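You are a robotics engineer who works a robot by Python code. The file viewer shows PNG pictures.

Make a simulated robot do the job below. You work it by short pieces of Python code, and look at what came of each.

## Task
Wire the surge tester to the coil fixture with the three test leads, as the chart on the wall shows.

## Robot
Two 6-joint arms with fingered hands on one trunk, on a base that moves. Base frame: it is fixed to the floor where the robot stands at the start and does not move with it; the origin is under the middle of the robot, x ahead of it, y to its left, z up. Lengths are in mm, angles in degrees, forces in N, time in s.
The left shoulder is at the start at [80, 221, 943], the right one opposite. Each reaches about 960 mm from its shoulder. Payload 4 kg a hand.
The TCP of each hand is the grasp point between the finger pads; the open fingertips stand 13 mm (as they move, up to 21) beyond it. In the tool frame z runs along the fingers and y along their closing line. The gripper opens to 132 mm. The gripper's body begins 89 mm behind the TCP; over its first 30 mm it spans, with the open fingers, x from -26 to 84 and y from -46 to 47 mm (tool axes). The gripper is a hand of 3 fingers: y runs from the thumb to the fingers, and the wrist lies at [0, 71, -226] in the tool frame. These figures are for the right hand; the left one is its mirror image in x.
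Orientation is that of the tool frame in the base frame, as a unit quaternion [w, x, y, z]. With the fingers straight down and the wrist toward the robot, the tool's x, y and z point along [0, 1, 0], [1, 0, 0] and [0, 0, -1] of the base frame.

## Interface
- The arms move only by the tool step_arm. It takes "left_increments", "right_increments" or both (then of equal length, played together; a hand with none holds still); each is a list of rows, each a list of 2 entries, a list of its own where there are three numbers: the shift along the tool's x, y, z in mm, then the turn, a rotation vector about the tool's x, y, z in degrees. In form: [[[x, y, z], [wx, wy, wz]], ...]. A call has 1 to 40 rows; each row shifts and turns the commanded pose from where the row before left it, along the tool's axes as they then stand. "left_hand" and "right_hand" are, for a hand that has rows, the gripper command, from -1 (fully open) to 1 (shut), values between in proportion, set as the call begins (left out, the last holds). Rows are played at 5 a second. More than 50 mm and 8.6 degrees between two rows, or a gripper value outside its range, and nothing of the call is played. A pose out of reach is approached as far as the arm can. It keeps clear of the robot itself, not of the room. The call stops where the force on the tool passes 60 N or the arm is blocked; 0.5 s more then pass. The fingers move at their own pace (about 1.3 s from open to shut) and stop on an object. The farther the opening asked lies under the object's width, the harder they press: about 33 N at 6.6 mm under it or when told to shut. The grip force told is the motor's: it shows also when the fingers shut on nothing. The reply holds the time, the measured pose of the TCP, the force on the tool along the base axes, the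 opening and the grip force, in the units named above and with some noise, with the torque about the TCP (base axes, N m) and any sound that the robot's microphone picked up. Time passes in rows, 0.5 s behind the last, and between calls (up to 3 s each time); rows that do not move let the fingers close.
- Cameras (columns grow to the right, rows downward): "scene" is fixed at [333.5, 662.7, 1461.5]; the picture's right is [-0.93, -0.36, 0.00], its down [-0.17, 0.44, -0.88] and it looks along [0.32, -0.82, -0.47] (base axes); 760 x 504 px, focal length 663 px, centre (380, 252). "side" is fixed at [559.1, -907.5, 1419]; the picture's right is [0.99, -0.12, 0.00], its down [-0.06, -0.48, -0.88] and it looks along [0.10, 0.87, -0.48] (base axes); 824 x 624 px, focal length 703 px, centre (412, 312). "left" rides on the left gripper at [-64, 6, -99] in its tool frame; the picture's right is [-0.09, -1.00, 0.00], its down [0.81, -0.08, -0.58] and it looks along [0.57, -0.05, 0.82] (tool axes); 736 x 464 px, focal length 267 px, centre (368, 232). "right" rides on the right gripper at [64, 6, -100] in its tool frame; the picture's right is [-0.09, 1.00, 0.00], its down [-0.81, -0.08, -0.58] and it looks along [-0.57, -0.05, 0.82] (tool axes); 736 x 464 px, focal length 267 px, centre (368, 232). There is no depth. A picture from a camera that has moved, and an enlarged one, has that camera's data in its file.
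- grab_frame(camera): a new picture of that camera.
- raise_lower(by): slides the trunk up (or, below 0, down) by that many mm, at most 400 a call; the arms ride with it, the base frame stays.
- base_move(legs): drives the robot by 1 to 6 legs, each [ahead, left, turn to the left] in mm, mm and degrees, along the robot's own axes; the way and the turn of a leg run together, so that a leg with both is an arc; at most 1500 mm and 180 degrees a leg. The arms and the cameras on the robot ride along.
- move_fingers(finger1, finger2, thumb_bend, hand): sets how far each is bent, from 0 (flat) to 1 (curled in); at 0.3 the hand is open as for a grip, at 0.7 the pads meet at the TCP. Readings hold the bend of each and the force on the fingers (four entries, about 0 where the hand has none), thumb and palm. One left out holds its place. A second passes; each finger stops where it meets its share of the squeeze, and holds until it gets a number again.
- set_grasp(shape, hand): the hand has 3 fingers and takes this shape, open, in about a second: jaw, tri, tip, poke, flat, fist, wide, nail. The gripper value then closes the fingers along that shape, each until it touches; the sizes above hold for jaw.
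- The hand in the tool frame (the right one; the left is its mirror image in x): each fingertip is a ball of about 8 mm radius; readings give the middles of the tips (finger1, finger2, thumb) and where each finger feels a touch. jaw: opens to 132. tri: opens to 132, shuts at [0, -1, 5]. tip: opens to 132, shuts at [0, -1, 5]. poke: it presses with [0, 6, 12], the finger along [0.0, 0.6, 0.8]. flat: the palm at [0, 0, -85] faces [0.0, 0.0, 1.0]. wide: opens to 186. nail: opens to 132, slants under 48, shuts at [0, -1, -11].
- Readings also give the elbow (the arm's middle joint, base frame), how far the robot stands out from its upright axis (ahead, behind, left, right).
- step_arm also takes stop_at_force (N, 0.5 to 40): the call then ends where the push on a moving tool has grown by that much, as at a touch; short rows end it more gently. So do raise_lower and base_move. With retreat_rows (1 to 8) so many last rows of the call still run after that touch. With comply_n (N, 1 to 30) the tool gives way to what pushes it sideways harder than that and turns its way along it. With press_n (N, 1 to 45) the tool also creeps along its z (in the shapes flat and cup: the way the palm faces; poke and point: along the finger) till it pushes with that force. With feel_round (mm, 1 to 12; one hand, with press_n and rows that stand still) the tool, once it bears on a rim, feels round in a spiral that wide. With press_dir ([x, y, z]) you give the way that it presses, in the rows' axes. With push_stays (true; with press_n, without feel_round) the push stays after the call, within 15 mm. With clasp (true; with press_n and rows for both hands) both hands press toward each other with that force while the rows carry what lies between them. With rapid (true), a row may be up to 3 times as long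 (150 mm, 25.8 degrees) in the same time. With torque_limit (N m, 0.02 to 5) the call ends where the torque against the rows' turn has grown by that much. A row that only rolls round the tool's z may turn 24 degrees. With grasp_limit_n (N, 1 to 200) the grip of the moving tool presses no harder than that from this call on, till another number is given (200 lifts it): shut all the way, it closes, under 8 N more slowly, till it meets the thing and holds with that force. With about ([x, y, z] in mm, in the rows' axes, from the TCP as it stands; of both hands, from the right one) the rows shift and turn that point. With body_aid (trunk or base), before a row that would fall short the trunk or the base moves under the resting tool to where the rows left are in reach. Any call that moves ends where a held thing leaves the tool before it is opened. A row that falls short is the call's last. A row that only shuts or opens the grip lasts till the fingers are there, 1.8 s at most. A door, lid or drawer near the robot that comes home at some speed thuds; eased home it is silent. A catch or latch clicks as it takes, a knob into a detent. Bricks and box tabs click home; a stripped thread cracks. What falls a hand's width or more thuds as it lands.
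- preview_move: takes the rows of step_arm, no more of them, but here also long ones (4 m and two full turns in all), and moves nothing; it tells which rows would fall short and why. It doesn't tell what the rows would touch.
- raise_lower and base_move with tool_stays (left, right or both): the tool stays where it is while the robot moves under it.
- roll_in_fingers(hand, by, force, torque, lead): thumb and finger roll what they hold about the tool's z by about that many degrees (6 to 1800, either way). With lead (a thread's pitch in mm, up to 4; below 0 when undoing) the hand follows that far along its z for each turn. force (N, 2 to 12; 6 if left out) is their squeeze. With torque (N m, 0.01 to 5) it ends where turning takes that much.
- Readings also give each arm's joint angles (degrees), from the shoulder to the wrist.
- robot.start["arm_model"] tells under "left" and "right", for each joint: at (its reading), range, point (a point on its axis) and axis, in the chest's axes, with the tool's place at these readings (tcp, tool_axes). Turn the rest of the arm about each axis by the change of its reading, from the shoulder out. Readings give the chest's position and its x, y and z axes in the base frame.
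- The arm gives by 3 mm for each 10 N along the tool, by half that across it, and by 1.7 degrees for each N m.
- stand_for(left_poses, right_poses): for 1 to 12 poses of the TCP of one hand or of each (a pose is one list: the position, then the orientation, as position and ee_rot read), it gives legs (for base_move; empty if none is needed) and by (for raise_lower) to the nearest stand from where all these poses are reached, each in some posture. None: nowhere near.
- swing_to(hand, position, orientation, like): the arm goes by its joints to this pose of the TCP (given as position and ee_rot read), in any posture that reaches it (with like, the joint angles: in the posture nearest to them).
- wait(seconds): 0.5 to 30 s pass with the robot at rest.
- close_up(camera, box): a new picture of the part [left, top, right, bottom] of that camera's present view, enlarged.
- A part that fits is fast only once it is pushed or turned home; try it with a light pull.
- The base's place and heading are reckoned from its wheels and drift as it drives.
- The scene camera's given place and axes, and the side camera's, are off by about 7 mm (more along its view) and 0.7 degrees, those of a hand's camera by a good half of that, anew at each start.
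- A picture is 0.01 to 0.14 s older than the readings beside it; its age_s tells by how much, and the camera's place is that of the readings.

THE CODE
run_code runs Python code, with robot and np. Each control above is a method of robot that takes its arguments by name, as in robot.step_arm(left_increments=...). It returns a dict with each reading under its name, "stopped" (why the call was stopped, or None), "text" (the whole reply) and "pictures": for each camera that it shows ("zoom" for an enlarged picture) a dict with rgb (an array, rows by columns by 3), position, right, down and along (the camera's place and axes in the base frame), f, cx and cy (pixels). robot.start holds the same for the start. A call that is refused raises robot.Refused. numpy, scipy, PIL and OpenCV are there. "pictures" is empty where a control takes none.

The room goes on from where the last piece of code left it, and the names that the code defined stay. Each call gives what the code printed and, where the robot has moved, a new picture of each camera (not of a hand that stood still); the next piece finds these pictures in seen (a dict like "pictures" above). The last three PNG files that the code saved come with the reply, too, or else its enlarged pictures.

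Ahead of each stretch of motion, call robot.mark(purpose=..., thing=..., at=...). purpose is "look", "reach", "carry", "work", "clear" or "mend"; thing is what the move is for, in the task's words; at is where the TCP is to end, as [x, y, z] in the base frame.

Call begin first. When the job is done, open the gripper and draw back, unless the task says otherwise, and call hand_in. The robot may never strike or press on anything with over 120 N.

Request:
begin()

```text
The code runs in /workdir/runs/start0.
time: 0.0
left_position: [728.2, 220.3, 412.6]
left_ee_rot: [0.175, 0.686, 0.685, 0.175]
left_contact_force: [-0.2, 0.0, -0.9]
left_wrist_torque: [-0.01, -0.02, -0.02]
left_finger_gap: 131.9
left_grip_force: 0.1
left_shape: jaw
left_bend: [0.3, 0.3, 0.3]
left_finger forces: [0.1, 0.1, 0.1, 0.0, 0.1, 0.1]
left_fingertips: [[-12.1, 73.7, 4.9], [12.1, 74.8, 4.0], [-0.2, -74.8, 4.2]]
left_joint angles: [0.0, 37.1, 0.0, 56.0, 0.0, -104.2, -0.1]
left_elbow: [334.2, 220.0, 667.9]
right_position: [270.0, -207.5, 988.2]
right_ee_rot: [0.0, 0.707, 0.707, 0.0]
right_contact_force: [-0.1, -0.2, 0.0]
right_wrist_torque: [-0.01, 0.01, 0.02]
right_finger_gap: 131.6
right_grip_force: 0.0
right_shape: jaw
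right_bend: [0.3, 0.3, 0.3]
right_finger forces: [0.0, 0.1, 0.1, 0.1, 0.0, 0.0]
right_fingertips: [[11.9, 73.9, 5.5], [-12.1, 73.8, 5.4], [0.8, -75.5, 4.3]]
right_joint angles: [-3.0, 76.0, 0.0, 130.0, -2.1, 114.1, 1.4]
right_elbow: [454.9, -202.3, 890.3]
trunk travel left (down, up): [-196.0, 644.0]
robot x, y, heading: [-0.2, -1.6, 0.0]
stands out: [807.0, 290.0, 293.0, 296.0]
chest position: [3.2, 0.0, 943.9]
chest axes: [[1.0, 0.0, -0.0033], [0.0, 1.0, -0.0001], [0.0033, 0.0001, 1.0]]
at 0 s; pictures: scene, right, left, side
```

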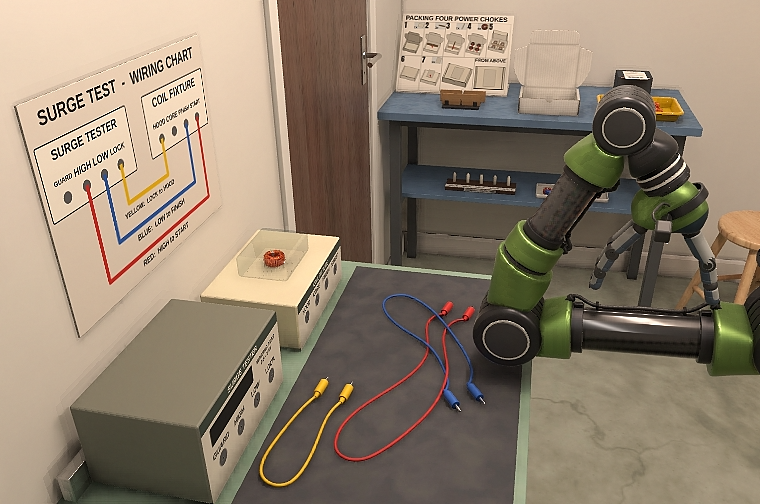

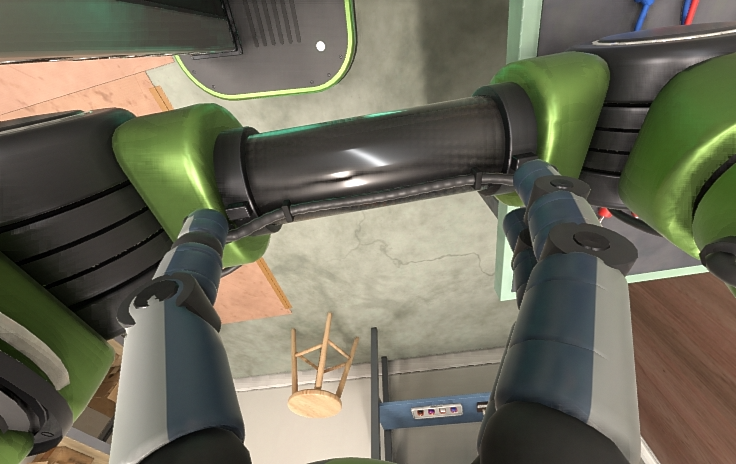

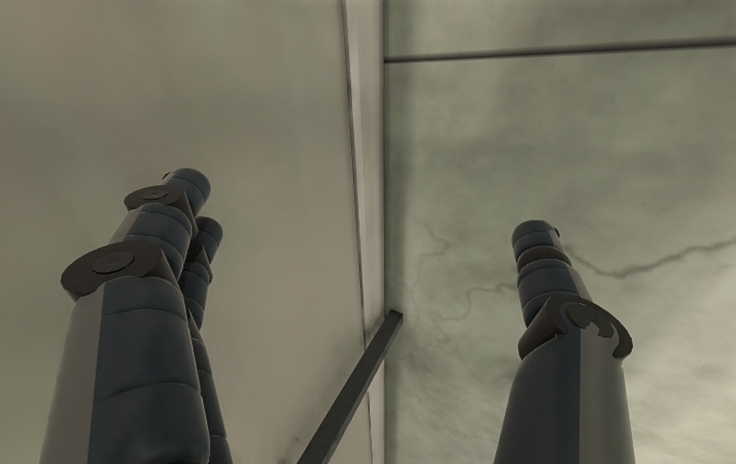

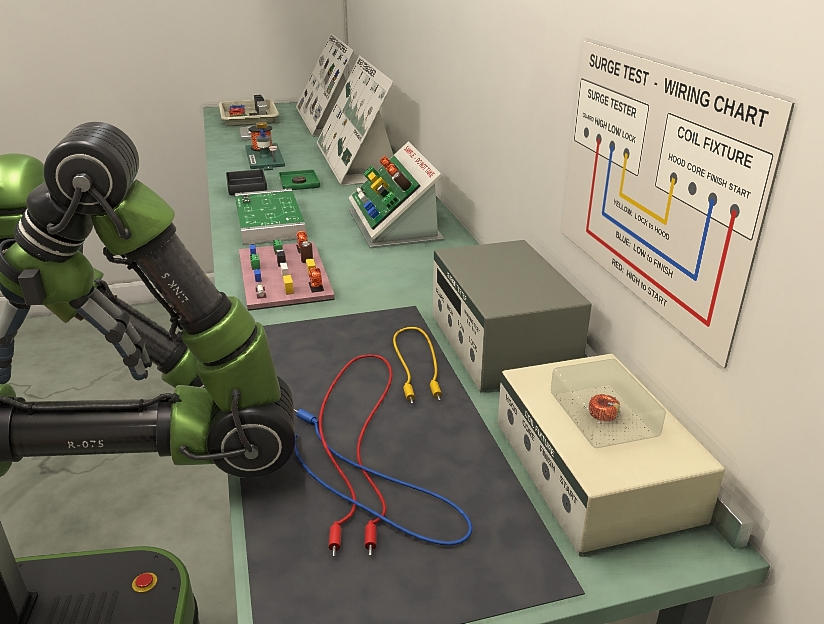

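```python
import json
from PIL import Image
print(robot.start.keys())
print(robot.start['arm_model'])
for k,v in robot.start['pictures'].items():
    print(k,{a:b for a,b in v.items() if a!='rgb'})
def cu(cam,box,name):
    r=robot.close_up(camera=cam,box=box)
    p=r['pictures']['zoom']
    Image.fromarray(p['rgb']).save(name+'.png')
    print(name,p['rgb'].shape,{a:b for a,b in p.items() if a!='rgb'})
    return p
z1=cu('scene',[0,20,240,340],'z1')
z2=cu('scene',[180,290,340,500],'z2')
z3=cu('side',[420,250,620,560],'z3')
```

```text
dict_keys(['stopped', 'text', 'time', 'left_position', 'left_ee_rot', 'left_contact_force', 'left_wrist_torque', 'left_finger_gap', 'left_grip_force', 'left_shape', 'left_bend', 'left_finger forces', 'left_fingertips', 'left_joint angles', 'left_elbow', 'right_position', 'right_ee_rot', 'right_contact_force', 'right_wrist_torque', 'right_finger_gap', 'right_grip_force', 'right_shape', 'right_bend', 'right_finger forces', 'right_fingertips', 'right_joint angles', 'right_elbow', 'trunk travel left (down, up)', 'robot x, y, heading', 'stands out', 'chest position', 'chest axes', 'pictures', 'arm_model'])
{'left': {'at': [-0.01, 37.06, 0.0, 55.96, -0.01, -104.24, -0.06], 'range': [[-107.0, 107.0], [-66.0, 124.0], [0.0, 0.0], [2.0, 147.0], [-164.0, 164.0], [-115.0, 115.0], [-172.0, 172.0]], 'point': [[76.5, 220.8, 104.0], [76.9, 220.8, 0.4], [144.9, 220.8, -89.1], [334.0, 220.8, -275.1], [445.4, 220.8, -306.9], [677.6, 220.7, -293.9], [664.2, 220.8, -362.6]], 'axis': [[-0.0033, -0.0001, 1.0], [-0.0001, -1.0, -0.0001], [0.0, 0.0, 0.0], [-0.0001, -1.0, -0.0001], [-0.9984, 0.0001, -0.056], [-0.0001, -1.0, -0.0003], [0.1913, -0.0003, 0.9815]], 'slides': [False, False, False, False, False, False, False], 'tcp': [725.1, 220.7, -525.5], 'tool_axes':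 [[0.0011, 1.0, 0.0001], [0.8749, -0.001, 0.4844], [0.4844, -0.0004, -0.8749]]}, 'right': {'at': [-3.01, 76.05, 0.0, 130.0, -2.11, 114.11, 1.44], 'range': [[-107.0, 107.0], [-66.0, 124.0], [0.0, 0.0], [2.0, 147.0], [-164.0, 164.0], [-115.0, 115.0], [-172.0, 172.0]], 'point': [[76.5, -220.9, 104.0], [76.9, -220.9, 0.4], [186.0, -215.2, -26.4], [449.6, -201.3, -52.0], [435.3, -202.1, 63.0], [332.6, -207.4, 271.6], [287.9, -207.4, 217.7]], 'axis': [[0.0033, 0.0001, -1.0], [0.0524, -0.9986, 0.0001], [0.0, 0.0, 0.0], [0.0524, -0.9986, 0.0001], [-0.4415, -0.0231, 0.8969], [0.0194, -0.9997, -0.0162], [-0.6384, 0.0001, -0.7697]], 'slides': [False, False, False, False, False, False, False], 'tcp': [263.1, -207.4, 45.6], 'tool_axes': [[0.0, 1.0, 0.0001], [1.0, 0.0, 0.0057], [0.0057, 0.0001, -1.0]]}}
scene {'position': array([ 333.5,  662.7, 1461.5]), 'right': array([-0.9329, -0.3601,  0.    ]), 'down': array([-0.1696,  0.4393, -0.8822]), 'along': array([ 0.3177, -0.823 , -0.4709]), 'f': 663.2, 'cx': 380.0, 'cy': 252.0, 'age_s': 0.038}
right {'position': array([ 275. , -143.6, 1086.4]), 'right': array([ 0.9958, -0.0917, -0.001 ]), 'down': array([-0.0744, -0.8142,  0.5757]), 'along': array([-0.0535, -0.5733, -0.8176]), 'f': 267.1, 'cx': 368.0, 'cy': 232.0, 'age_s': 0.016}
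left {'position': array([685.7, 156.7, 501.3]), 'right': array([-0.8743, -0.0922, -0.4766]), 'down': array([-0.3409,  0.8155,  0.4676]), 'along': array([ 0.3456,  0.5713, -0.7444]), 'f': 267.1, 'cx': 368.0, 'cy': 232.0, 'age_s': 0.041}
side {'position': array([ 559.1, -907.5, 1419. ]), 'right': array([ 0.993 , -0.1183,  0.    ]), 'down': array([-0.0573, -0.4804, -0.8752]), 'along': array([ 0.1036,  0.869 , -0.4838]), 'f': 703.0, 'cx': 412.0, 'cy': 312.0, 'age_s': 0.038}
z1 (504, 760, 3) {'position': array([ 333.5,  662.7, 1461.5]), 'right': array([-0.9329, -0.3601,  0.    ]), 'down': array([-0.1696,  0.4393, -0.8822]), 'along': array([ 0.3177, -0.823 , -0.4709]), 'f': 1044.6, 'cx': 598.5, 'cy': 365.4, 'age_s': 0.038}
z2 (504, 760, 3) {'position': array([ 333.5,  662.7, 1461.5]), 'right': array([-0.9329, -0.3601,  0.    ]), 'down': array([-0.1696,  0.4393, -0.8822]), 'along': array([ 0.3177, -0.823 , -0.4709]), 'f': 1591.7, 'cx': 668.0, 'cy': -91.2, 'age_s': 0.038}
z3 (624, 824, 3) {'position': array([ 559.1, -907.5, 1419. ]), 'right': array([ 0.993 , -0.1183,  0.    ]), 'down': array([-0.0573, -0.4804, -0.8752]), 'along': array([ 0.1036,  0.869 , -0.4838]), 'f': 1415.1, 'cx': 194.6, 'cy': 124.8, 'age_s': 0.038}
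at 0 s; pictures: z1.png, z2.png, z3.png
```

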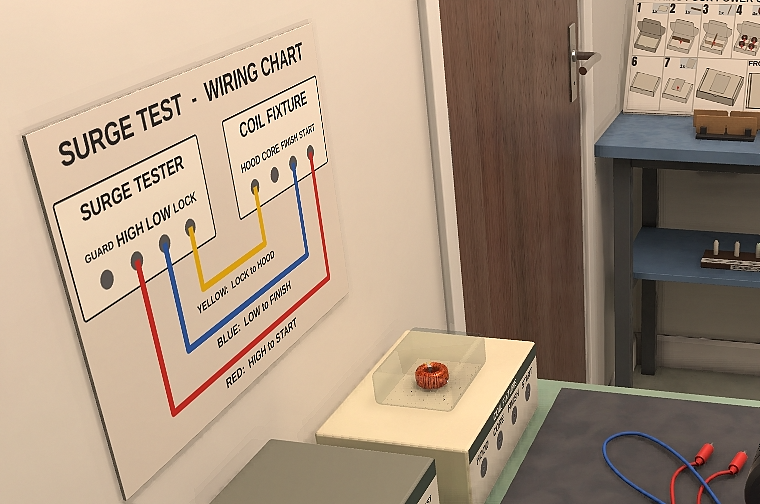

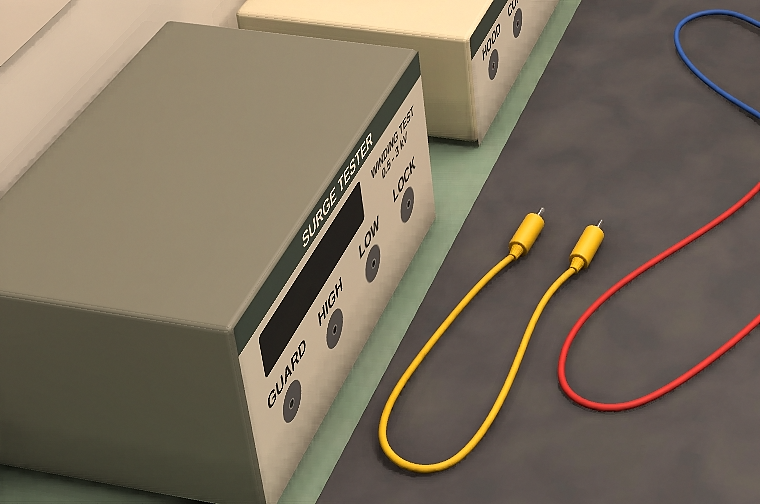

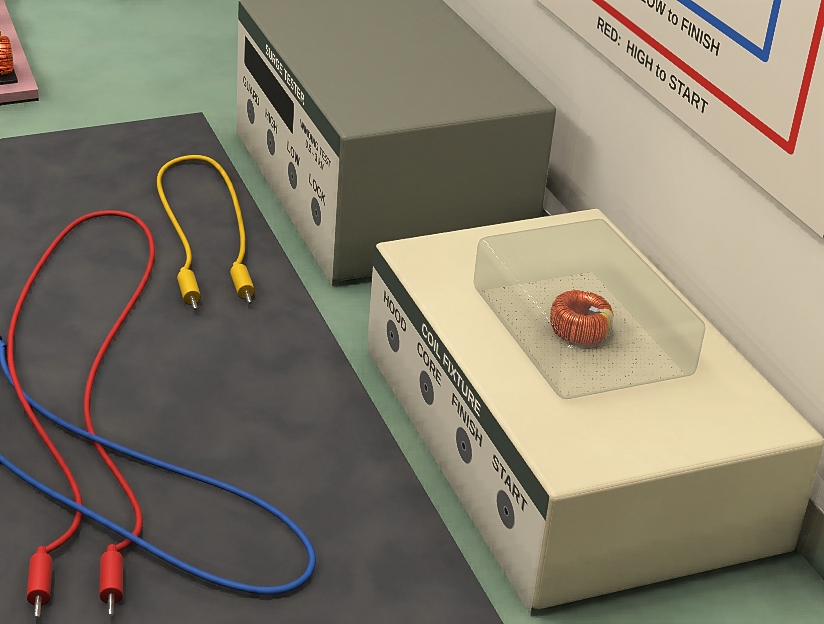

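```python
a1=cu('scene',[205,340,305,480],'a1')
a2=cu('scene',[285,235,365,345],'a2')
a3=cu('scene',[300,280,510,430],'a3')
```

```text
a1 (504, 760, 3) {'position': array([ 333.5,  662.7, 1461.5]), 'right': array([-0.9329, -0.3601,  0.    ]), 'down': array([-0.1696,  0.4393, -0.8822]), 'along': array([ 0.3177, -0.823 , -0.4709]), 'f': 2387.6, 'cx': 830.0, 'cy': -316.8, 'age_s': 0.038}
a2 (504, 760, 3) {'position': array([ 333.5,  662.7, 1461.5]), 'right': array([-0.9329, -0.3601,  0.    ]), 'down': array([-0.1696,  0.4393, -0.8822]), 'along': array([ 0.3177, -0.823 , -0.4709]), 'f': 3038.7, 'cx': 632.0, 'cy': 77.9, 'age_s': 0.038}
a3 (504, 760, 3) {'position': array([ 333.5,  662.7, 1461.5]), 'right': array([-0.9329, -0.3601,  0.    ]), 'down': array([-0.1696,  0.4393, -0.8822]), 'along': array([ 0.3177, -0.823 , -0.4709]), 'f': 2228.4, 'cx': 296.0, 'cy': -94.1, 'age_s': 0.038}
at 0 s; pictures: a1.png, a2.png, a3.png
```

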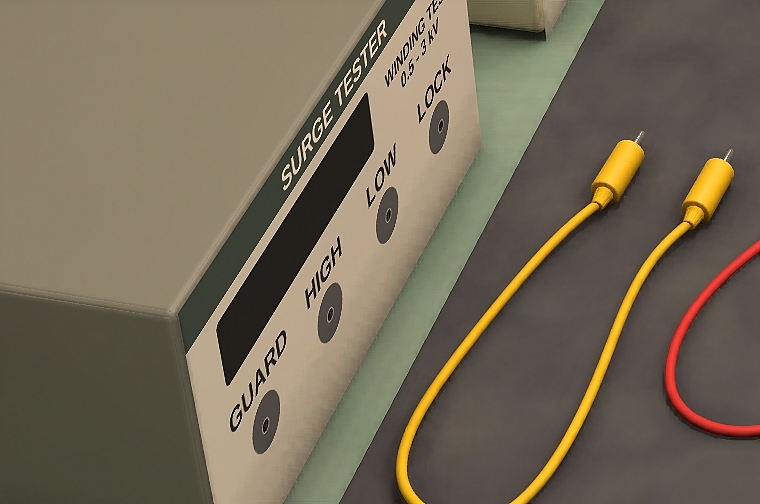

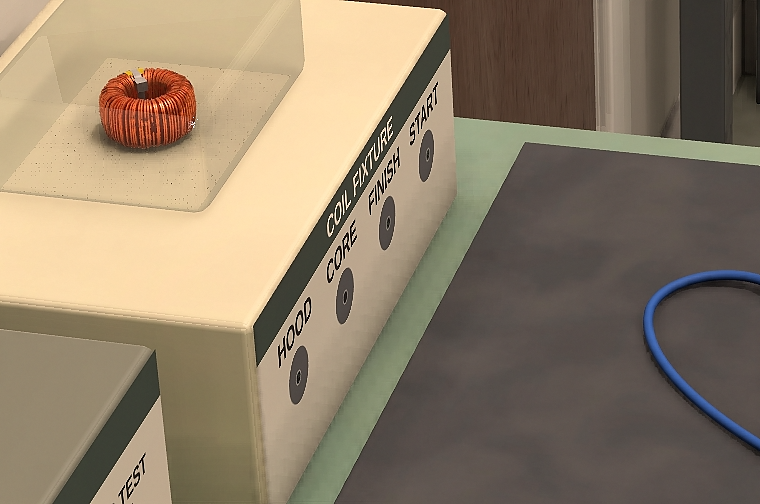

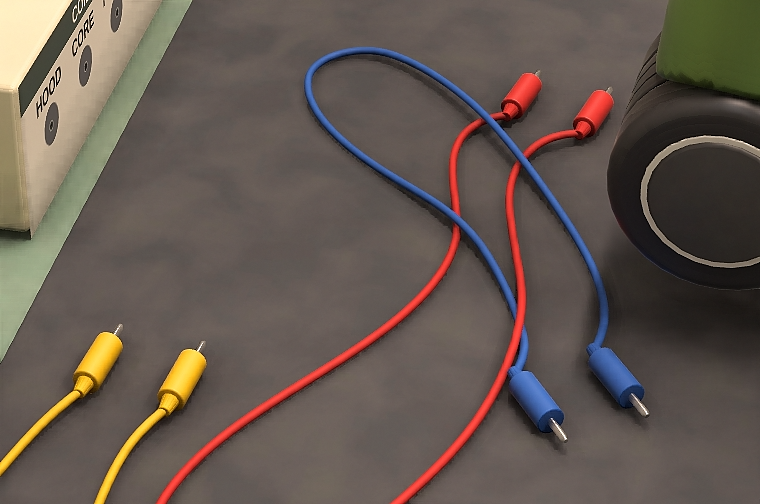

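```python
b1=cu('side',[390,270,510,410],'b1')
b2=cu('side',[480,380,610,560],'b2')
b3=cu('side',[260,380,490,570],'b3')
```

```text
b1 (624, 824, 3) {'position': array([ 559.1, -907.5, 1419. ]), 'right': array([ 0.993 , -0.1183,  0.    ]), 'down': array([-0.0573, -0.4804, -0.8752]), 'along': array([ 0.1036,  0.869 , -0.4838]), 'f': 3133.4, 'cx': 242.6, 'cy': 187.2, 'age_s': 0.038}
b2 (624, 824, 3) {'position': array([ 559.1, -907.5, 1419. ]), 'right': array([ 0.993 , -0.1183,  0.    ]), 'down': array([-0.0573, -0.4804, -0.8752]), 'along': array([ 0.1036,  0.869 , -0.4838]), 'f': 2437.1, 'cx': -49.1, 'cy': -235.7, 'age_s': 0.038}
b3 (624, 824, 3) {'position': array([ 559.1, -907.5, 1419. ]), 'right': array([ 0.993 , -0.1183,  0.    ]), 'down': array([-0.0573, -0.4804, -0.8752]), 'along': array([ 0.1036,  0.869 , -0.4838]), 'f': 2308.8, 'cx': 533.5, 'cy': -223.3, 'age_s': 0.038}
at 0 s; pictures: b1.png, b2.png, b3.png
```

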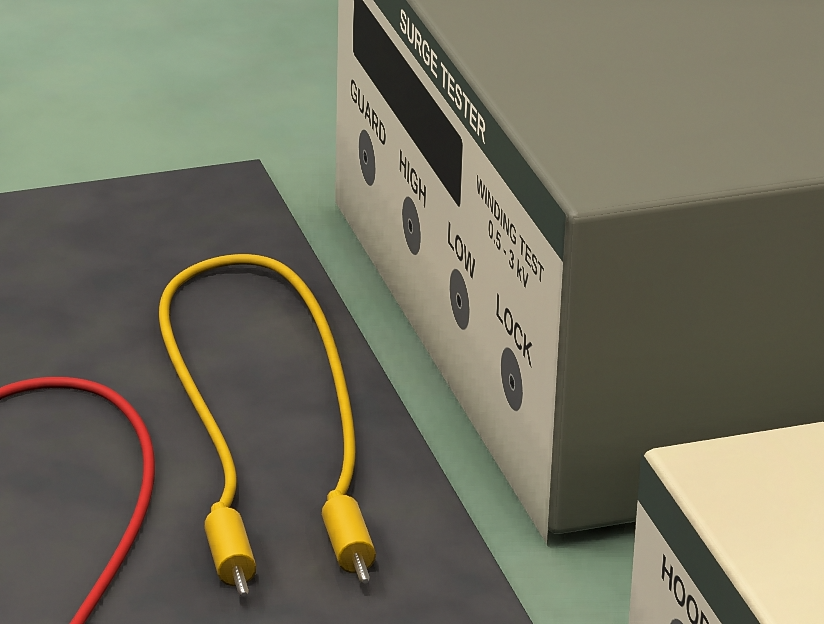

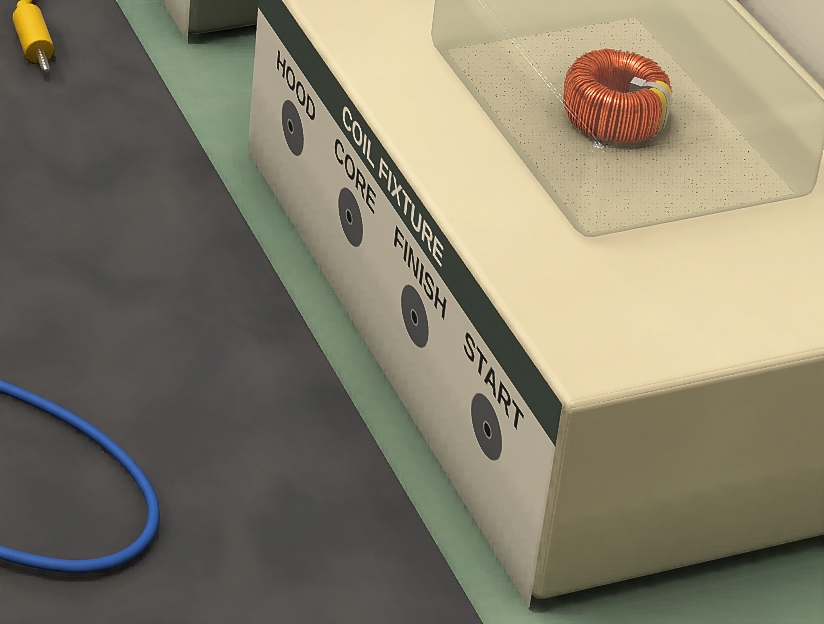

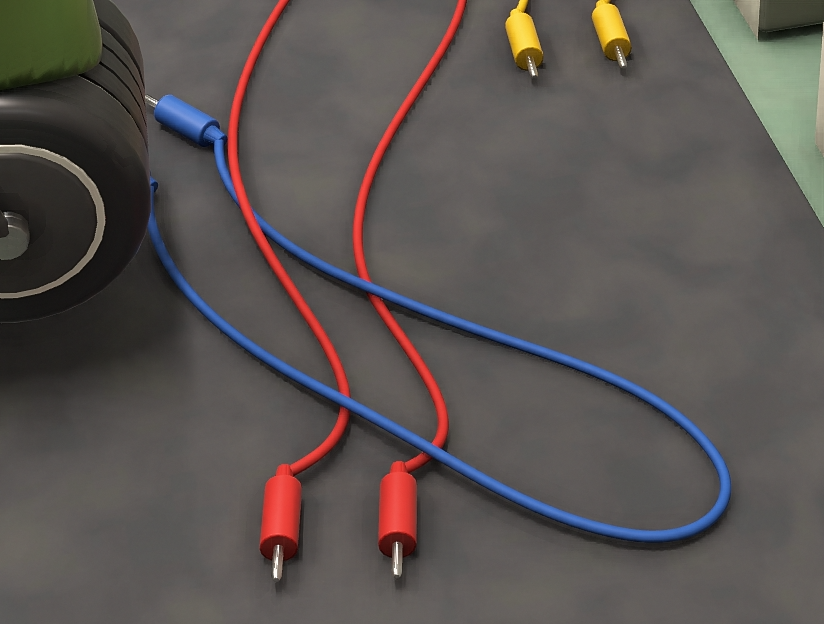

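```python
def ray(p,uv):
    d=np.array(p['along'])+np.array(p['right'])*(uv[0]-p['cx'])/p['f']+np.array(p['down'])*(uv[1]-p['cy'])/p['f']
    return np.array(p['position'],float),d/np.linalg.norm(d)
def tri(*obs):
    A=np.zeros((3,3));b=np.zeros(3);R=[]
    for p,uv in obs:
        o,d=ray(p,uv);M=np.eye(3)-np.outer(d,d);A+=M;b+=M@o;R.append((o,M))
    x=np.linalg.solve(A,b)
    return x,[float(np.linalg.norm(M@(x-o))) for o,M in R]
def proj(p,x):
    v=np.array(x,float)-p['position'];z=v@p['along']
    return np.array([p['cx']+p['f']*(v@p['right'])/z,p['cy']+p['f']*(v@p['down'])/z])
def onz(p,uv,z):
    o,d=ray(p,uv);return o+d*(z-o[2])/d[2]
np.set_printoptions(precision=1,suppress=True,linewidth=160)
obs={
'GUARD':[(a1,(265,426)),(b1,(366,157))],
'HIGH':[(a1,(331,315)),(b1,(410,226))],
'LOW':[(a1,(388.5,215)),(b1,(459,300))],
'LOCK':[(a1,(441,126)),(b1,(512,382))],
'HOOD':[(a2,(298.5,377)),(b2,(291,126))],
'CORE':[(a2,(345.5,297)),(b2,(349,216))],
'FINISH':[(a2,(388,223)),(b2,(414.5,317))],
'START':[(a2,(428,155)),(b2,(487,429))],
'Y1tip':[(a1,(642,132)),(b1,(365,581))],
'Y2tip':[(a1,(731,150)),(b1,(244,594))],
'Y1back':[(a1,(598,203)),(b1,(335,492))],
'Y2back':[(a1,(690,224)),(b1,(221,504))],
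'R1tip':[(a3,(539,71)),(b3,(398,577))],
'R2tip':[(a3,(611,88)),(b3,(277,580))],
'R1back':[(a3,(505,117)),(b3,(399,464))],
'R2back':[(a3,(579,134)),(b3,(284,468))],
'B1back':[(a3,(514,372)),(b3,(219,138))],
'testerTopFrontR':[(z2,(417,52)),(b1,(570,217))],
'testerBotFrontR':[(a1,(481,147)),(b1,(548,545))],
'fixTopFrontL':[(a2,(251,328)),(b1,(648,452))],
'fixTopFrontR':[(a2,(444,11)),(b2,(566,404))],
'matcorner':[(a2,(526,142)),(robot.start['pictures']['side'],(584,593))],
}
P={}
for k,v in obs.items():
    x,e=tri(*v);P[k]=x;print(k,x,np.round(e,1))
```

```text
GUARD [737.4 159.6 836.7] [2.7 2.7]
HIGH [745.3 103.4 836.8] [2.6 2.6]
LOW [753.8  47.4 837. ] [2.5 2.5]
LOCK [762.1  -8.7 836.8] [2.4 2.4]
HOOD [ 782.8 -165.2  837. ] [2. 2.]
CORE [ 790.9 -221.1  837.1] [1.8 1.8]
FINISH [ 799.4 -277.3  837. ] [1.8 1.8]
START [ 807.5 -333.2  837.2] [1.5 1.5]
Y1tip [701.8 -72.4 803.5] [2.6 2.6]
Y2tip [661.2 -75.2 803.6] [2.6 2.6]
Y1back [698.8 -22.3 805. ] [2.3 2.3]
Y2back [658.6 -24.8 804.6] [1.8 1.8]
R1tip [ 580.8 -353.4  804.7] [1.8 1.8]
R2tip [ 539.8 -350.3  805.1] [1.5 1.5]
R1back [ 584.8 -302.3  805. ] [2.1 2.1]
R2back [ 544.  -300.1  805.6] [2.1 2.1]
B1back [ 521.8 -105.2  804.8] [3. 3.]
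testerTopFrontR [770.1 -46.6 923.3] [2.5 2.5]
testerBotFrontR [768.4 -47.7 794.7] [1.9 1.9]
fixTopFrontL [ 779.  -125.3  883.4] [1.6 1.6]
fixTopFrontR [ 815.6 -371.8  884.2] [2.1 2.1]
matcorner [ 802.1 -423.5  797.3] [1.5 1.5]
at 0 s; pictures: none, as the robot has not moved
```

```python
from scipy.spatial.transform import Rotation as Rot
from scipy.optimize import least_squares
S=robot.start['pictures']
print('edge')
for uv in [(532,365),(527,500)]: print(onz(S['scene'],uv,795))
for uv in [(204,110),(213,270),(229,480),(238,620)]: print(onz(S['side'],uv,795))
print('blue')
for uv in [(565,440),(551,421),(522,381),(514,372),(647,415),(632,397),(600,357),(592,348)]: print(uv,onz(a3,uv,804.5))
c1=cu('side',[315,505,395,565],'c1')
c2=cu('scene',[430,375,500,420],'c2')
c3=cu('side',[385,370,455,412],'c3')
print(robot.start['text'])
```

```text
edge
[ 414.  -228.5  795. ]
[373.  48. 795.]
[  92.4 1891.4  795. ]
[307.4 439.1 795. ]
[ 407.3 -200.6  795. ]
[ 438.7 -412.6  795. ]
blue
(565, 440) [491.8 -70.2 804.5]
(551, 421) [500.7 -79.8 804.5]
(522, 381) [ 519.9 -100.9  804.5]
(514, 372) [ 524.9 -105.5  804.5]
(647, 415) [462.5 -98.8 804.5]
(632, 397) [ 471.4 -108.   804.5]
(600, 357) [ 491.4 -129.6  804.5]
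(592, 348) [ 496.4 -134.4  804.5]
c1 (624, 824, 3) {'position': array([ 559.1, -907.5, 1419. ]), 'right': array([ 1. , -0.1,  0. ]), 'down': array([-0.1, -0.5, -0.9]), 'along': array([ 0.1,  0.9, -0.5]), 'f': 7241.0, 'cx': 999.1, 'cy': -1984.9, 'age_s': 0.038}
c2 (504, 760, 3) {'position': array([ 333.5,  662.7, 1461.5]), 'right': array([-0.9, -0.4,  0. ]), 'down': array([-0.2,  0.4, -0.9]), 'along': array([ 0.3, -0.8, -0.5]), 'f': 7200.6, 'cx': -542.9, 'cy': -1327.7, 'age_s': 0.038}
c3 (624, 824, 3) {'position': array([ 559.1, -907.5, 1419. ]), 'right': array([ 1. , -0.1,  0. ]), 'down': array([-0.1, -0.5, -0.9]), 'along': array([ 0.1,  0.9, -0.5]), 'f': 8275.5, 'cx': 317.8, 'cy': -617.9, 'age_s': 0.038}
time: 0.0
left_position: [728.2, 220.3, 412.6]
left_ee_rot: [0.175, 0.686, 0.685, 0.175]
left_contact_force: [-0.2, 0.0, -0.9]
left_wrist_torque: [-0.01, -0.02, -0.02]
left_finger_gap: 131.9
left_grip_force: 0.1
left_shape: jaw
left_bend: [0.3, 0.3, 0.3]
left_finger forces: [0.1, 0.1, 0.1, 0.0, 0.1, 0.1]
left_fingertips: [[-12.1, 73.7, 4.9], [12.1, 74.8, 4.0], [-0.2, -74.8, 4.2]]
left_joint angles: [0.0, 37.1, 0.0, 56.0, 0.0, -104.2, -0.1]
left_elbow: [334.2, 220.0, 667.9]
right_position: [270.0, -207.5, 988.2]
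right_ee_rot: [0.0, 0.707, 0.707, 0.0]
right_contact_force: [-0.1, -0.2, 0.0]
right_wrist_torque: [-0.01, 0.01, 0.02]
right_finger_gap: 131.6
right_grip_force: 0.0
right_shape: jaw
right_bend: [0.3, 0.3, 0.3]
right_finger forces: [0.0, 0.1, 0.1, 0.1, 0.0, 0.0]
right_fingertips: [[11.9, 73.9, 5.5], [-12.1, 73.8, 5.4], [0.8, -75.5, 4.3]]
right_joint angles: [-3.0, 76.0, 0.0, 130.0, -2.1, 114.1, 1.4]
right_elbow: [454.9, -202.3, 890.3]
trunk travel left (down, up): [-196.0, 644.0]
robot x, y, heading: [-0.2, -1.6, 0.0]
stands out: [807.0, 290.0, 293.0, 296.0]
chest position: [3.2, 0.0, 943.9]
chest axes: [[1.0, 0.0, -0.0033], [0.0, 1.0, -0.0001], [0.0033, 0.0001, 1.0]]
at 0 s; pictures: c1.png, c2.png, c3.png
```

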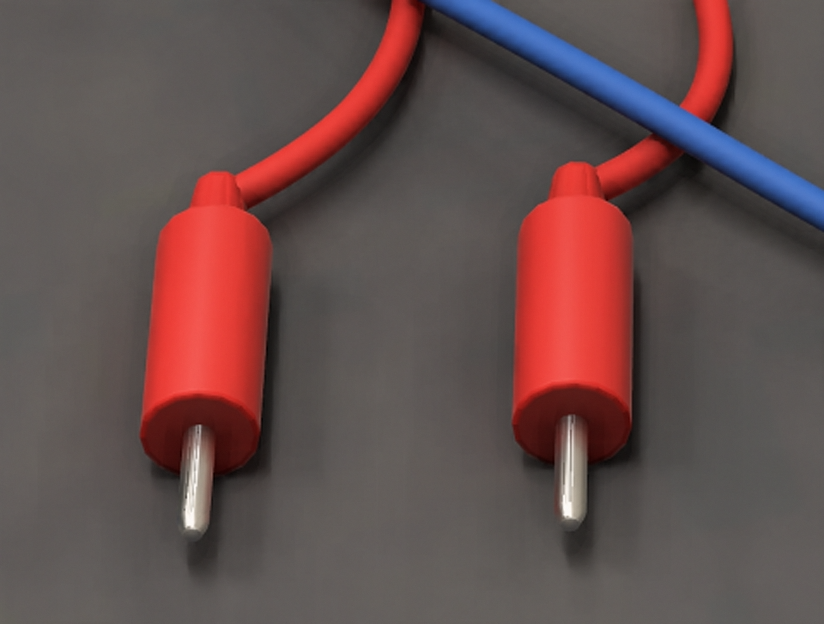

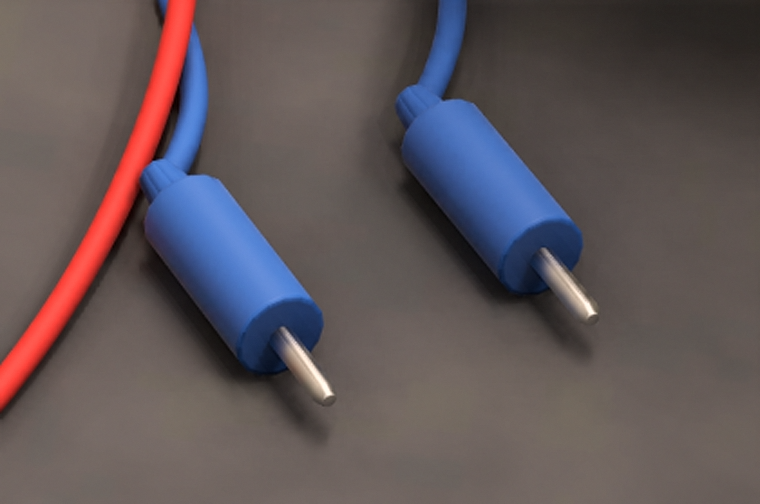

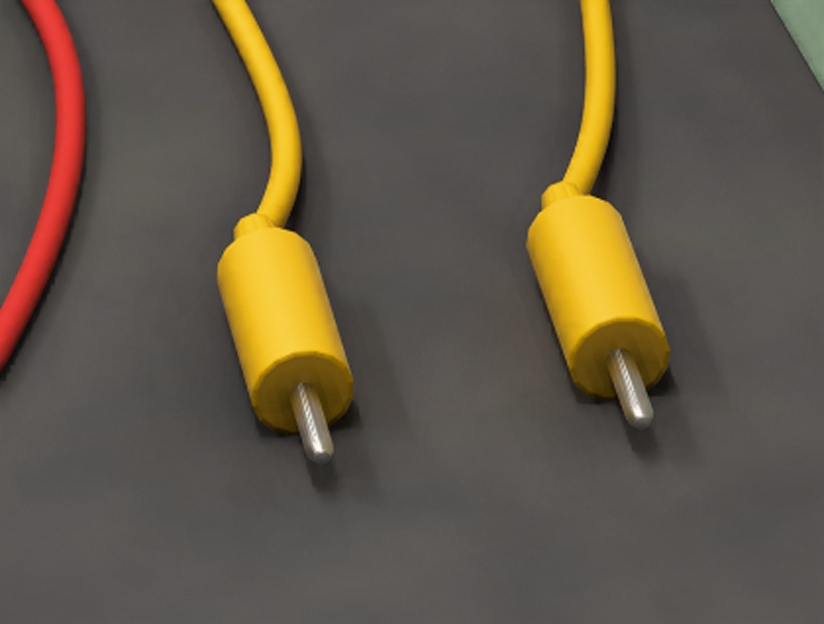

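```python
np.set_printoptions(precision=2,suppress=True,linewidth=170)
for nm,uv,z in [('tip',(571,524),804.5),('face',(572,423),804.5),('facetop',(572,384),811),('backtop',(578,196),811),('relief',(576,163),806.5),('L',(512,423),804.5),('R',(633,423),804.5)]:
    print(nm,onz(c1,uv,z))
AM=robot.start['arm_model']
IDX=[0,1,3,4,5,6]
def fk(h,q,chest,cR=np.eye(3),pts=False):
    m=AM[h];R=np.eye(3);t=np.zeros(3);PP=[]
    for i in range(7):
        p=np.array(m['point'][i]);a=np.array(m['axis'][i])
        PP.append(chest+cR@(R@p+t))
        if i==2: continue
        Ri=Rot.from_rotvec(a/np.linalg.norm(a)*np.radians(q[i]-m['at'][i])).as_matrix()
        t=t+R@(p-Ri@p);R=R@Ri
    pos=chest+cR@(R@np.array(m['tcp'])+t);Rt=cR@R@np.array(m['tool_axes']).T
    return (pos,Rt,PP) if pts else (pos,Rt)
def q2R(q): return Rot.from_quat([q[1],q[2],q[3],q[0]]).as_matrix()
def R2q(R):
    x=Rot.from_matrix(R).as_quat();return [float(x[3]),float(x[0]),float(x[1]),float(x[2])]
def ik(h,pos,R,chest,q0=None,n=12,seed=0):
    m=AM[h];lo=np.array([m['range'][i][0] for i in IDX]);hi=np.array([m['range'][i][1] for i in IDX])
    def full(x): return np.array([x[0],x[1],0,x[2],x[3],x[4],x[5]])
    def f(x):
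        p,Rt=fk(h,full(x),chest)
        return np.r_[p-pos,300*Rot.from_matrix(R.T@Rt).as_rotvec()]
    rng=np.random.default_rng(seed);out=[]
    starts=[np.clip(np.array(q0)[IDX],lo+.1,hi-.1)] if q0 is not None else [lo+(hi-lo)*rng.uniform(.15,.85,6) for _ in range(n)]
    for s in starts:
        r=least_squares(f,s,bounds=(lo,hi),max_nfev=60)
        e=np.linalg.norm(r.fun)
        if q0 is not None: return full(r.x),e
        if e<1 and not any(np.abs(full(r.x)-o).max()<2 for o in out): out.append(full(r.x))
    return out
st=robot.start
for h in ['left','right']:
    p,R,PP=fk(h,st[h+'_joint angles'],np.array(st['chest position']),np.array(st['chest axes']).T,True)
    print(p,st[h+'_position']);print(np.array(PP))
def gripR(h,yaw,tilt,cam):
    # plug points along yaw; hand leans back by tilt; cam=+1: camera on the pin's side
    a=np.array([np.cos(np.radians(yaw)),np.sin(np.radians(yaw)),0]);t=np.radians(tilt)
    z=a*np.sin(t)+np.array([0,0,-np.cos(t)])
    f=a*np.cos(t)+np.array([0,0,np.sin(t)])
    x=f*cam*(1 if h=='right' else -1)
    return np.c_[x,np.cross(z,x),z]
T={'Y1':([700,-40,806],-86.5),'R2':([543,-318,806],-95),'B2':([485,-123,806],133),'B1':([514,-94,806],133),
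   'HIGH':([725,100,837],8.3),'LOCK':([742,-12,837],8.3),'HOOD':([763,-168,837],8.3),'START':([788,-336,837],8.3)}
import time;t0=time.time()
for h in ['right','left']:
  for cam in [1,-1]:
    print(h,cam)
    for k,(p,yaw) in T.items():
        print('  ',k,[np.round(s[IDX]).astype(int).tolist() for s in ik(h,np.array(p,float),gripR(h,yaw,30,cam),np.array([3,0,1294.]),n=6)])
print(time.time()-t0)
```

```text
tip [ 578.65 -353.51  804.5 ]
face [ 579.7  -339.48  804.5 ]
facetop [ 579.85 -340.01  811.  ]
backtop [ 582.36 -312.69  811.  ]
relief [ 582.65 -303.24  806.5 ]
L [ 573.17 -338.7   804.5 ]
R [ 586.33 -340.27  804.5 ]
[727.27 220.66 416.74] [728.2, 220.3, 412.6]
[[  80.04  220.81 1047.63]
 [  80.1   220.8   944.02]
 [ 147.87  220.8   854.35]
 [ 336.49  220.82  667.85]
 [ 447.82  220.83  635.84]
 [ 680.05  220.78  648.4 ]
 [ 666.57  220.85  579.72]]
[ 266.45 -207.39  988.5 ] [270.0, -207.5, 988.2]
[[  80.04 -220.89 1047.67]
 [  80.1  -220.9   944.07]
 [ 189.09 -215.22  916.81]
 [ 452.58 -201.37  890.11]
 [ 438.76 -202.15 1005.17]
 [ 336.93 -207.41 1214.2 ]
 [ 292.   -207.42 1160.49]]
right 1
   Y1 [[-28, 40, 50, 138, 66, 23]]
   R2 [[-3, 4, 105, 150, 71, -3]]
   B2 []
   B1 []
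   HIGH [[-23, 35, 64, 35, -65, 89]]
   LOCK [[-12, 32, 70, 40, -74, 81]]
   HOOD [[3, 34, 67, 45, -83, 69]]
   START [[18, 46, 45, 48, -88, 52]]
right -1
   Y1 []
   R2 []
   B2 [[4, 9, 100, -133, 94, -27], [4, 9, 100, 47, -94, 153]]
   B1 [[0, 13, 94, -134, 90, -25], [0, 13, 94, 46, -90, 155]]
   HIGH [[-36, 47, 43, -48, -88, -51], [-36, 47, 43, 132, 88, 129]]
   LOCK [[-26, 37, 61, -47, -86, -63], [-26, 37, 61, 133, 86, 117]]
   HOOD [[-11, 31, 71, -42, -78, -77], [-11, 31, 71, 138, 78, 103]]
   START [[6, 35, 65, -35, -66, -89], [6, 35, 65, 145, 66, 91]]
left 1
   Y1 []
   R2 []
   B2 [[-48, 48, 37, 138, 109, 74]]
   B1 [[-44, 48, 37, 136, 107, 71]]
   HIGH [[-7, 24, 83, 33, -71, 94]]
   LOCK [[-18, 31, 71, 27, -62, 102]]
   HOOD [[-31, 50, 37, 22, -43, 108]]
   START []
left -1
   Y1 [[-16, 30, 69, 11, -51, -153]]
   R2 []
   B2 [[-35, 54, 25, 37, -111, 93], [-35, 54, 25, -143, 111, -87]]
   B1 []
   HIGH [[-21, 33, 68, -49, -96, -58], [-21, 33, 68, 131, 96, 122]]
   LOCK [[-30, 48, 42, -48, -95, -43], [-30, 48, 42, 132, 95, 137]]
   HOOD []
   START []
16.260080575942993
at 0 s; pictures: none, as the robot has not moved
```

```python
def rotv(a,ang):
    a=a/np.linalg.norm(a);K=np.array([[0,-a[2],a[1]],[a[2],0,-a[0]],[-a[1],a[0],0]])
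    return np.eye(3)+np.sin(ang)*K+(1-np.cos(ang))*K@K
MM={h:{k:np.array(v,float) for k,v in AM[h].items() if k!='slides'} for h in AM}
def fkj(h,q,chest,cR=np.eye(3)):
    m=MM[h];R=np.eye(3);t=np.zeros(3);PP=[];AX=[]
    for i in IDX:
        p=m['point'][i];a=m['axis'][i]
        PP.append(chest+cR@(R@p+t));AX.append(cR@R@a)
        Ri=rotv(a,np.radians(q[i]-m['at'][i]));t=t+R@(p-Ri@p);R=R@Ri
    return chest+cR@(R@m['tcp']+t),cR@R@m['tool_axes'].T,np.array(PP),np.array(AX)
def ikn(h,pos,R,chest,q0,cR=np.eye(3),it=25):
    q=np.array(q0,float)
    for _ in range(it):
        p,Rt,PP,AX=fkj(h,q,chest,cR)
        e=np.r_[pos-p,300*Rot.from_matrix(R@Rt.T).as_rotvec()]
        if np.linalg.norm(e)<0.2: break
        J=np.r_[np.cross(AX,p-PP).T,300*AX.T]
        d=np.linalg.solve(J.T@J+25*np.eye(6),J.T@e);d*=min(1,0.35/np.abs(d).max())
        q[IDX]+=np.degrees(d)
    return q,np.linalg.norm(e)
def margin(h,q):
    r=MM[h]['range'][IDX];x=np.array(q)[IDX];return float(np.minimum(x-r[:,0],r[:,1]-x).min())
def track(h,cam,tilt,sock,plug,chest,q0,cR=np.eye(3),n=10):
    q=np.array(q0,float);Q=[];E=0
    for s in np.linspace(0,1,n):
        p=(1-s)*np.array(sock[0])+s*np.array(plug[0])+np.array([0,0,40*np.sin(np.pi*s)])
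        q,e=ikn(h,p,gripR(h,(1-s)*sock[1]+s*plug[1],tilt,cam),chest,q,cR);Q.append(q.copy());E=max(E,e)
    return np.array(Q),E
T['LOW']=([734,44,837],8.3);T['FINISH']=([780,-280,837],8.3);T['R1']=([582,-320,806],-95);T['Y2']=([660,-43,806],-86.5)
pairs=[('LOCK','Y1'),('HOOD','Y2'),('FINISH','B2'),('LOW','B1'),('HIGH','R2'),('START','R1')]
seeds={('right',1):[[0,35,0,65,40,-75,80]],('right',-1):[[-10,35,0,65,-42,-78,-77],[-10,35,0,65,138,78,103]],
       ('left',1):[[-10,30,0,75,30,-65,100]],('left',-1):[[-20,33,0,68,-49,-90,-58]]}
for h,chest in [('right',[3,0,1294]),('right',[103,50,1344]),('left',[80,-300,1344])]:
  for cam in [1,-1]:
    for sd in seeds[(h,cam)]:
      print(h,chest,'cam',cam)
      for s,p in pairs:
        Q,E=track(h,cam,30,T[s],T[p],np.array(chest,float),sd)
        print('   ',p,s,'err %.0f margin %.0f'%(E,min(margin(h,q) for q in Q)),Q[-1][IDX].round().astype(int),Q[0][IDX].round().astype(int),'min|q6| %.0f'%np.abs(Q[:,5]).min())
```

```text
right [3, 0, 1294] cam 1
    Y1 LOCK err 0 margin -31 [-28  40  51 -42 -66 203] [-12  32  70  40 -74  81] min|q6| 60
    Y2 HOOD err 0 margin -28 [-30  32  64 -42 -71 200] [  3  34  67  45 -84  69] min|q6| 63
    B2 FINISH err 0 margin -36 [  -7   25   76   -8 -149  -52] [ 14  40  56  48 -88  59] min|q6| 88
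    B1 LOW err 0 margin -32 [  -9   31   67   -4 -146  -47] [-18  33  68  37 -70  85] min|q6| 70
    R2 HIGH err 0 margin -5 [ -3   4 105 -30 -71 177] [-23  35  64  35 -65  89] min|q6| 65
    R1 START err 0 margin -5 [ -3  10  98 -30 -69 177] [ 18  46  45  48 -88  52] min|q6| 65
right [3, 0, 1294] cam -1
    Y1 LOCK err 85 margin -15 [ -24   63   10   -8 -121   31] [-26  37  61 -47 -86 -63] min|q6| 86
    Y2 HOOD err 45 margin -7 [ -25   69   -4   -7 -113   33] [-11  31  71 -42 -78 -77] min|q6| 78
    B2 FINISH err 0 margin -35 [   4    9  100   47  -94 -207] [  1  33  69 -38 -71 -85] min|q6| 66
    B1 LOW err 0 margin -33 [   0   13   94   46  -90 -205] [-31  41  54 -48 -88 -58] min|q6| 68
    R2 HIGH err 0 margin -27 [  -1   26   74  -31 -142    0] [-36  47  43 -48 -88 -51] min|q6| 88
    R1 START err 0 margin -23 [  -1   33   63  -28 -138    3] [  6  35  65 -35 -66 -89] min|q6| 66
right [3, 0, 1294] cam -1
    Y1 LOCK err 85 margin -38 [-24  62  14 172 122 210] [-26  37  61 133  86 117] min|q6| 86
    Y2 HOOD err 43 margin -38 [-25  53  31 171 130 210] [-11  31  71 138  78 103] min|q6| 78
    B2 FINISH err 0 margin -63 [  4   9 100 227  94 -27] [  1  33  69 142  71  95] min|q6| 66
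    B1 LOW err 0 margin -62 [  0  13  94 226  90 -25] [-31  41  54 132  88 122] min|q6| 68
    R2 HIGH err 0 margin -27 [ -1  26  74 149 142 180] [-36  47  43 132  88 129] min|q6| 88
    R1 START err 0 margin -23 [ -1  33  63 152 138 183] [  6  35  65 145  66  91] min|q6| 66
right [103, 50, 1344] cam 1
    Y1 LOCK err 0 margin -27 [-28  19  77 -41 -70 199] [ -9  13  90  41 -77  80] min|q6| 60
    Y2 HOOD err 0 margin -27 [-30  13  85 -41 -73 199] [ 10  17  85  47 -89  66] min|q6| 61
    B2 FINISH err 0 margin -36 [  -2    8   92  -14 -147  -61] [ 21  25  74  49 -95  55] min|q6| 95
    B1 LOW err 0 margin -34 [  -5   13   86   -9 -147  -54] [-16  14  89  38 -73  85] min|q6| 73
    R2 HIGH err 0 margin -1 [  5 -12 113 -26 -60 173] [-23  16  87  35 -68  90] min|q6| 60
    R1 START err 0 margin -1 [  5  -6 108 -26 -61 173] [ 26  30  65  49 -96  49] min|q6| 58
right [103, 50, 1344] cam -1
    Y1 LOCK err 0 margin -15 [ -23   55   14   -9 -117   30] [-26  17  85 -47 -88 -66] min|q6| 88
    Y2 HOOD err 0 margin -20 [ -24   38   47  -10 -132   28] [ -7  13  90 -41 -77 -80] min|q6| 77
    B2 FINISH err 0 margin -46 [  14   -6  108   49  -96 -218] [  7  16  87 -34 -68 -91] min|q6| 62
    B1 LOW err 0 margin -42 [   9   -3  105   48  -92 -214] [-32  20  80 -48 -92 -61] min|q6| 63
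    R2 HIGH err 0 margin -23 [   5   10   90  -35 -138   -8] [-38  24  74 -49 -95 -56] min|q6| 95
    R1 START err 0 margin -21 [   5   16   81  -34 -136   -6] [ 13  19  83 -31 -64 -96] min|q6| 64
right [103, 50, 1344] cam -1
    Y1 LOCK err 0 margin -38 [-23  55  14 171 117 210] [-26  17  85 133  88 114] min|q6| 88
    Y2 HOOD err 0 margin -36 [-24  38  47 170 132 208] [ -7  13  90 139  77 100] min|q6| 77
    B2 FINISH err 0 margin -65 [ 14  -6 108 229  96 -38] [  7  16  87 146  68  89] min|q6| 62
    B1 LOW err 0 margin -64 [  9  -3 105 228  92 -34] [-32  20  80 132  92 119] min|q6| 63
    R2 HIGH err 0 margin -23 [  5  10  90 145 138 172] [-38  24  74 131  95 124] min|q6| 95
    R1 START err 0 margin -21 [  5  16  81 146 136 175] [ 13  19  83 149  64  84] min|q6| 64
left [80, -300, 1344] cam 1
    Y1 LOCK err 0 margin -12 [  14   48   28   17 -121  -19] [ 15  15  87  44 -81  74] min|q6| 81
    Y2 HOOD err 0 margin -17 [  15   35   51   19 -132  -16] [ -4  16  86  36 -69  88] min|q6| 69
    B2 FINISH err 0 margin -54 [ -26    2   99  -50 -105  226] [-16  22  77  29 -60  98] min|q6| 58
    B1 LOW err 0 margin -51 [ -21    4   97  -49 -101  223] [ 21  17  85  46 -85  69] min|q6| 63
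    R2 HIGH err 0 margin -15 [ -16   16   81   40 -130   17] [ 28  19  82  47 -89  64] min|q6| 89
    R1 START err 0 margin -13 [ -15   22   72   38 -128   14] [-22  27  70  26 -55 102] min|q6| 55
left [80, -300, 1344] cam -1
    Y1 LOCK err 0 margin -17 [  18   17   80   36  -64 -189] [ -2  16  86 -45 -84 -71] min|q6| 59
    Y2 HOOD err 0 margin -17 [  19   10   89   36  -66 -189] [-19  24  74 -48 -93 -57] min|q6| 60
    B2 FINISH err 0 margin -33 [ -10   13   86   27 -142   79] [-29  36  55 -48 -95 -45] min|q6| 95
    B1 LOW err 0 margin -34 [  -6   17   81   22 -142   72] [  4  15  88 -43 -80 -76] min|q6| 80
    R2 HIGH err 0 margin 16 [ -20   -5  107   14  -55 -156] [ 11  15  88 -40 -75 -81] min|q6| 55
    R1 START err 0 margin 13 [ -19    0  101   16  -55 -159] [-33  46  37 -47 -93 -36] min|q6| 55
at 0 s; pictures: none, as the robot has not moved
```

```python
robot.mark(purpose='reach',thing='yellow test lead',at=[728,220,413])
r=robot.set_grasp(shape='tip',hand='left')
print(r['text'])
```

```text
time: 0.9
left_position: [727.9, 219.9, 412.5]
left_ee_rot: [0.174, 0.686, 0.685, 0.174]
left_contact_force: [-0.8, 0.5, -0.2]
left_wrist_torque: [0.03, 0.01, 0.02]
left_finger_gap: 131.9
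left_grip_force: 0.1
left_shape: tip
left_bend: [0.3, 0.3, 0.3]
left_finger forces: [0.1, 0.0, 0.1, 0.0, 0.1, 0.0]
left_fingertips: [[-12.1, 73.7, 4.9], [12.1, 74.8, 4.0], [-0.2, -74.8, 4.2]]
left_joint angles: [0.0, 37.0, 0.0, 56.0, 0.0, -104.3, 0.0]
left_elbow: [334.2, 220.0, 667.9]
right_position: [270.2, -207.8, 987.8]
right_ee_rot: [0.0, 0.707, 0.707, 0.0]
right_contact_force: [0.6, -0.2, 0.0]
right_wrist_torque: [0.05, 0.01, 0.03]
right_finger_gap: 131.6
right_grip_force: 0.0
right_shape: jaw
right_bend: [0.3, 0.3, 0.3]
right_finger forces: [0.0, 0.0, 0.0, 0.0, 0.0, 0.0]
right_fingertips: [[11.9, 73.9, 5.5], [-12.1, 73.8, 5.4], [0.8, -75.5, 4.3]]
right_joint angles: [-2.9, 75.9, 0.0, 130.0, -2.1, 114.1, 1.4]
right_elbow: [453.4, -200.4, 888.0]
trunk travel left (down, up): [-196.0, 644.0]
robot x, y, heading: [-0.2, -1.6, 0.0]
stands out: [806.0, 290.0, 293.0, 296.0]
chest position: [3.2, 0.0, 943.9]
chest axes: [[1.0, 0.0, -0.0033], [0.0, 1.0, -0.0001], [0.0033, 0.0001, 1.0]]
at 1 s; pictures: scene, side
```

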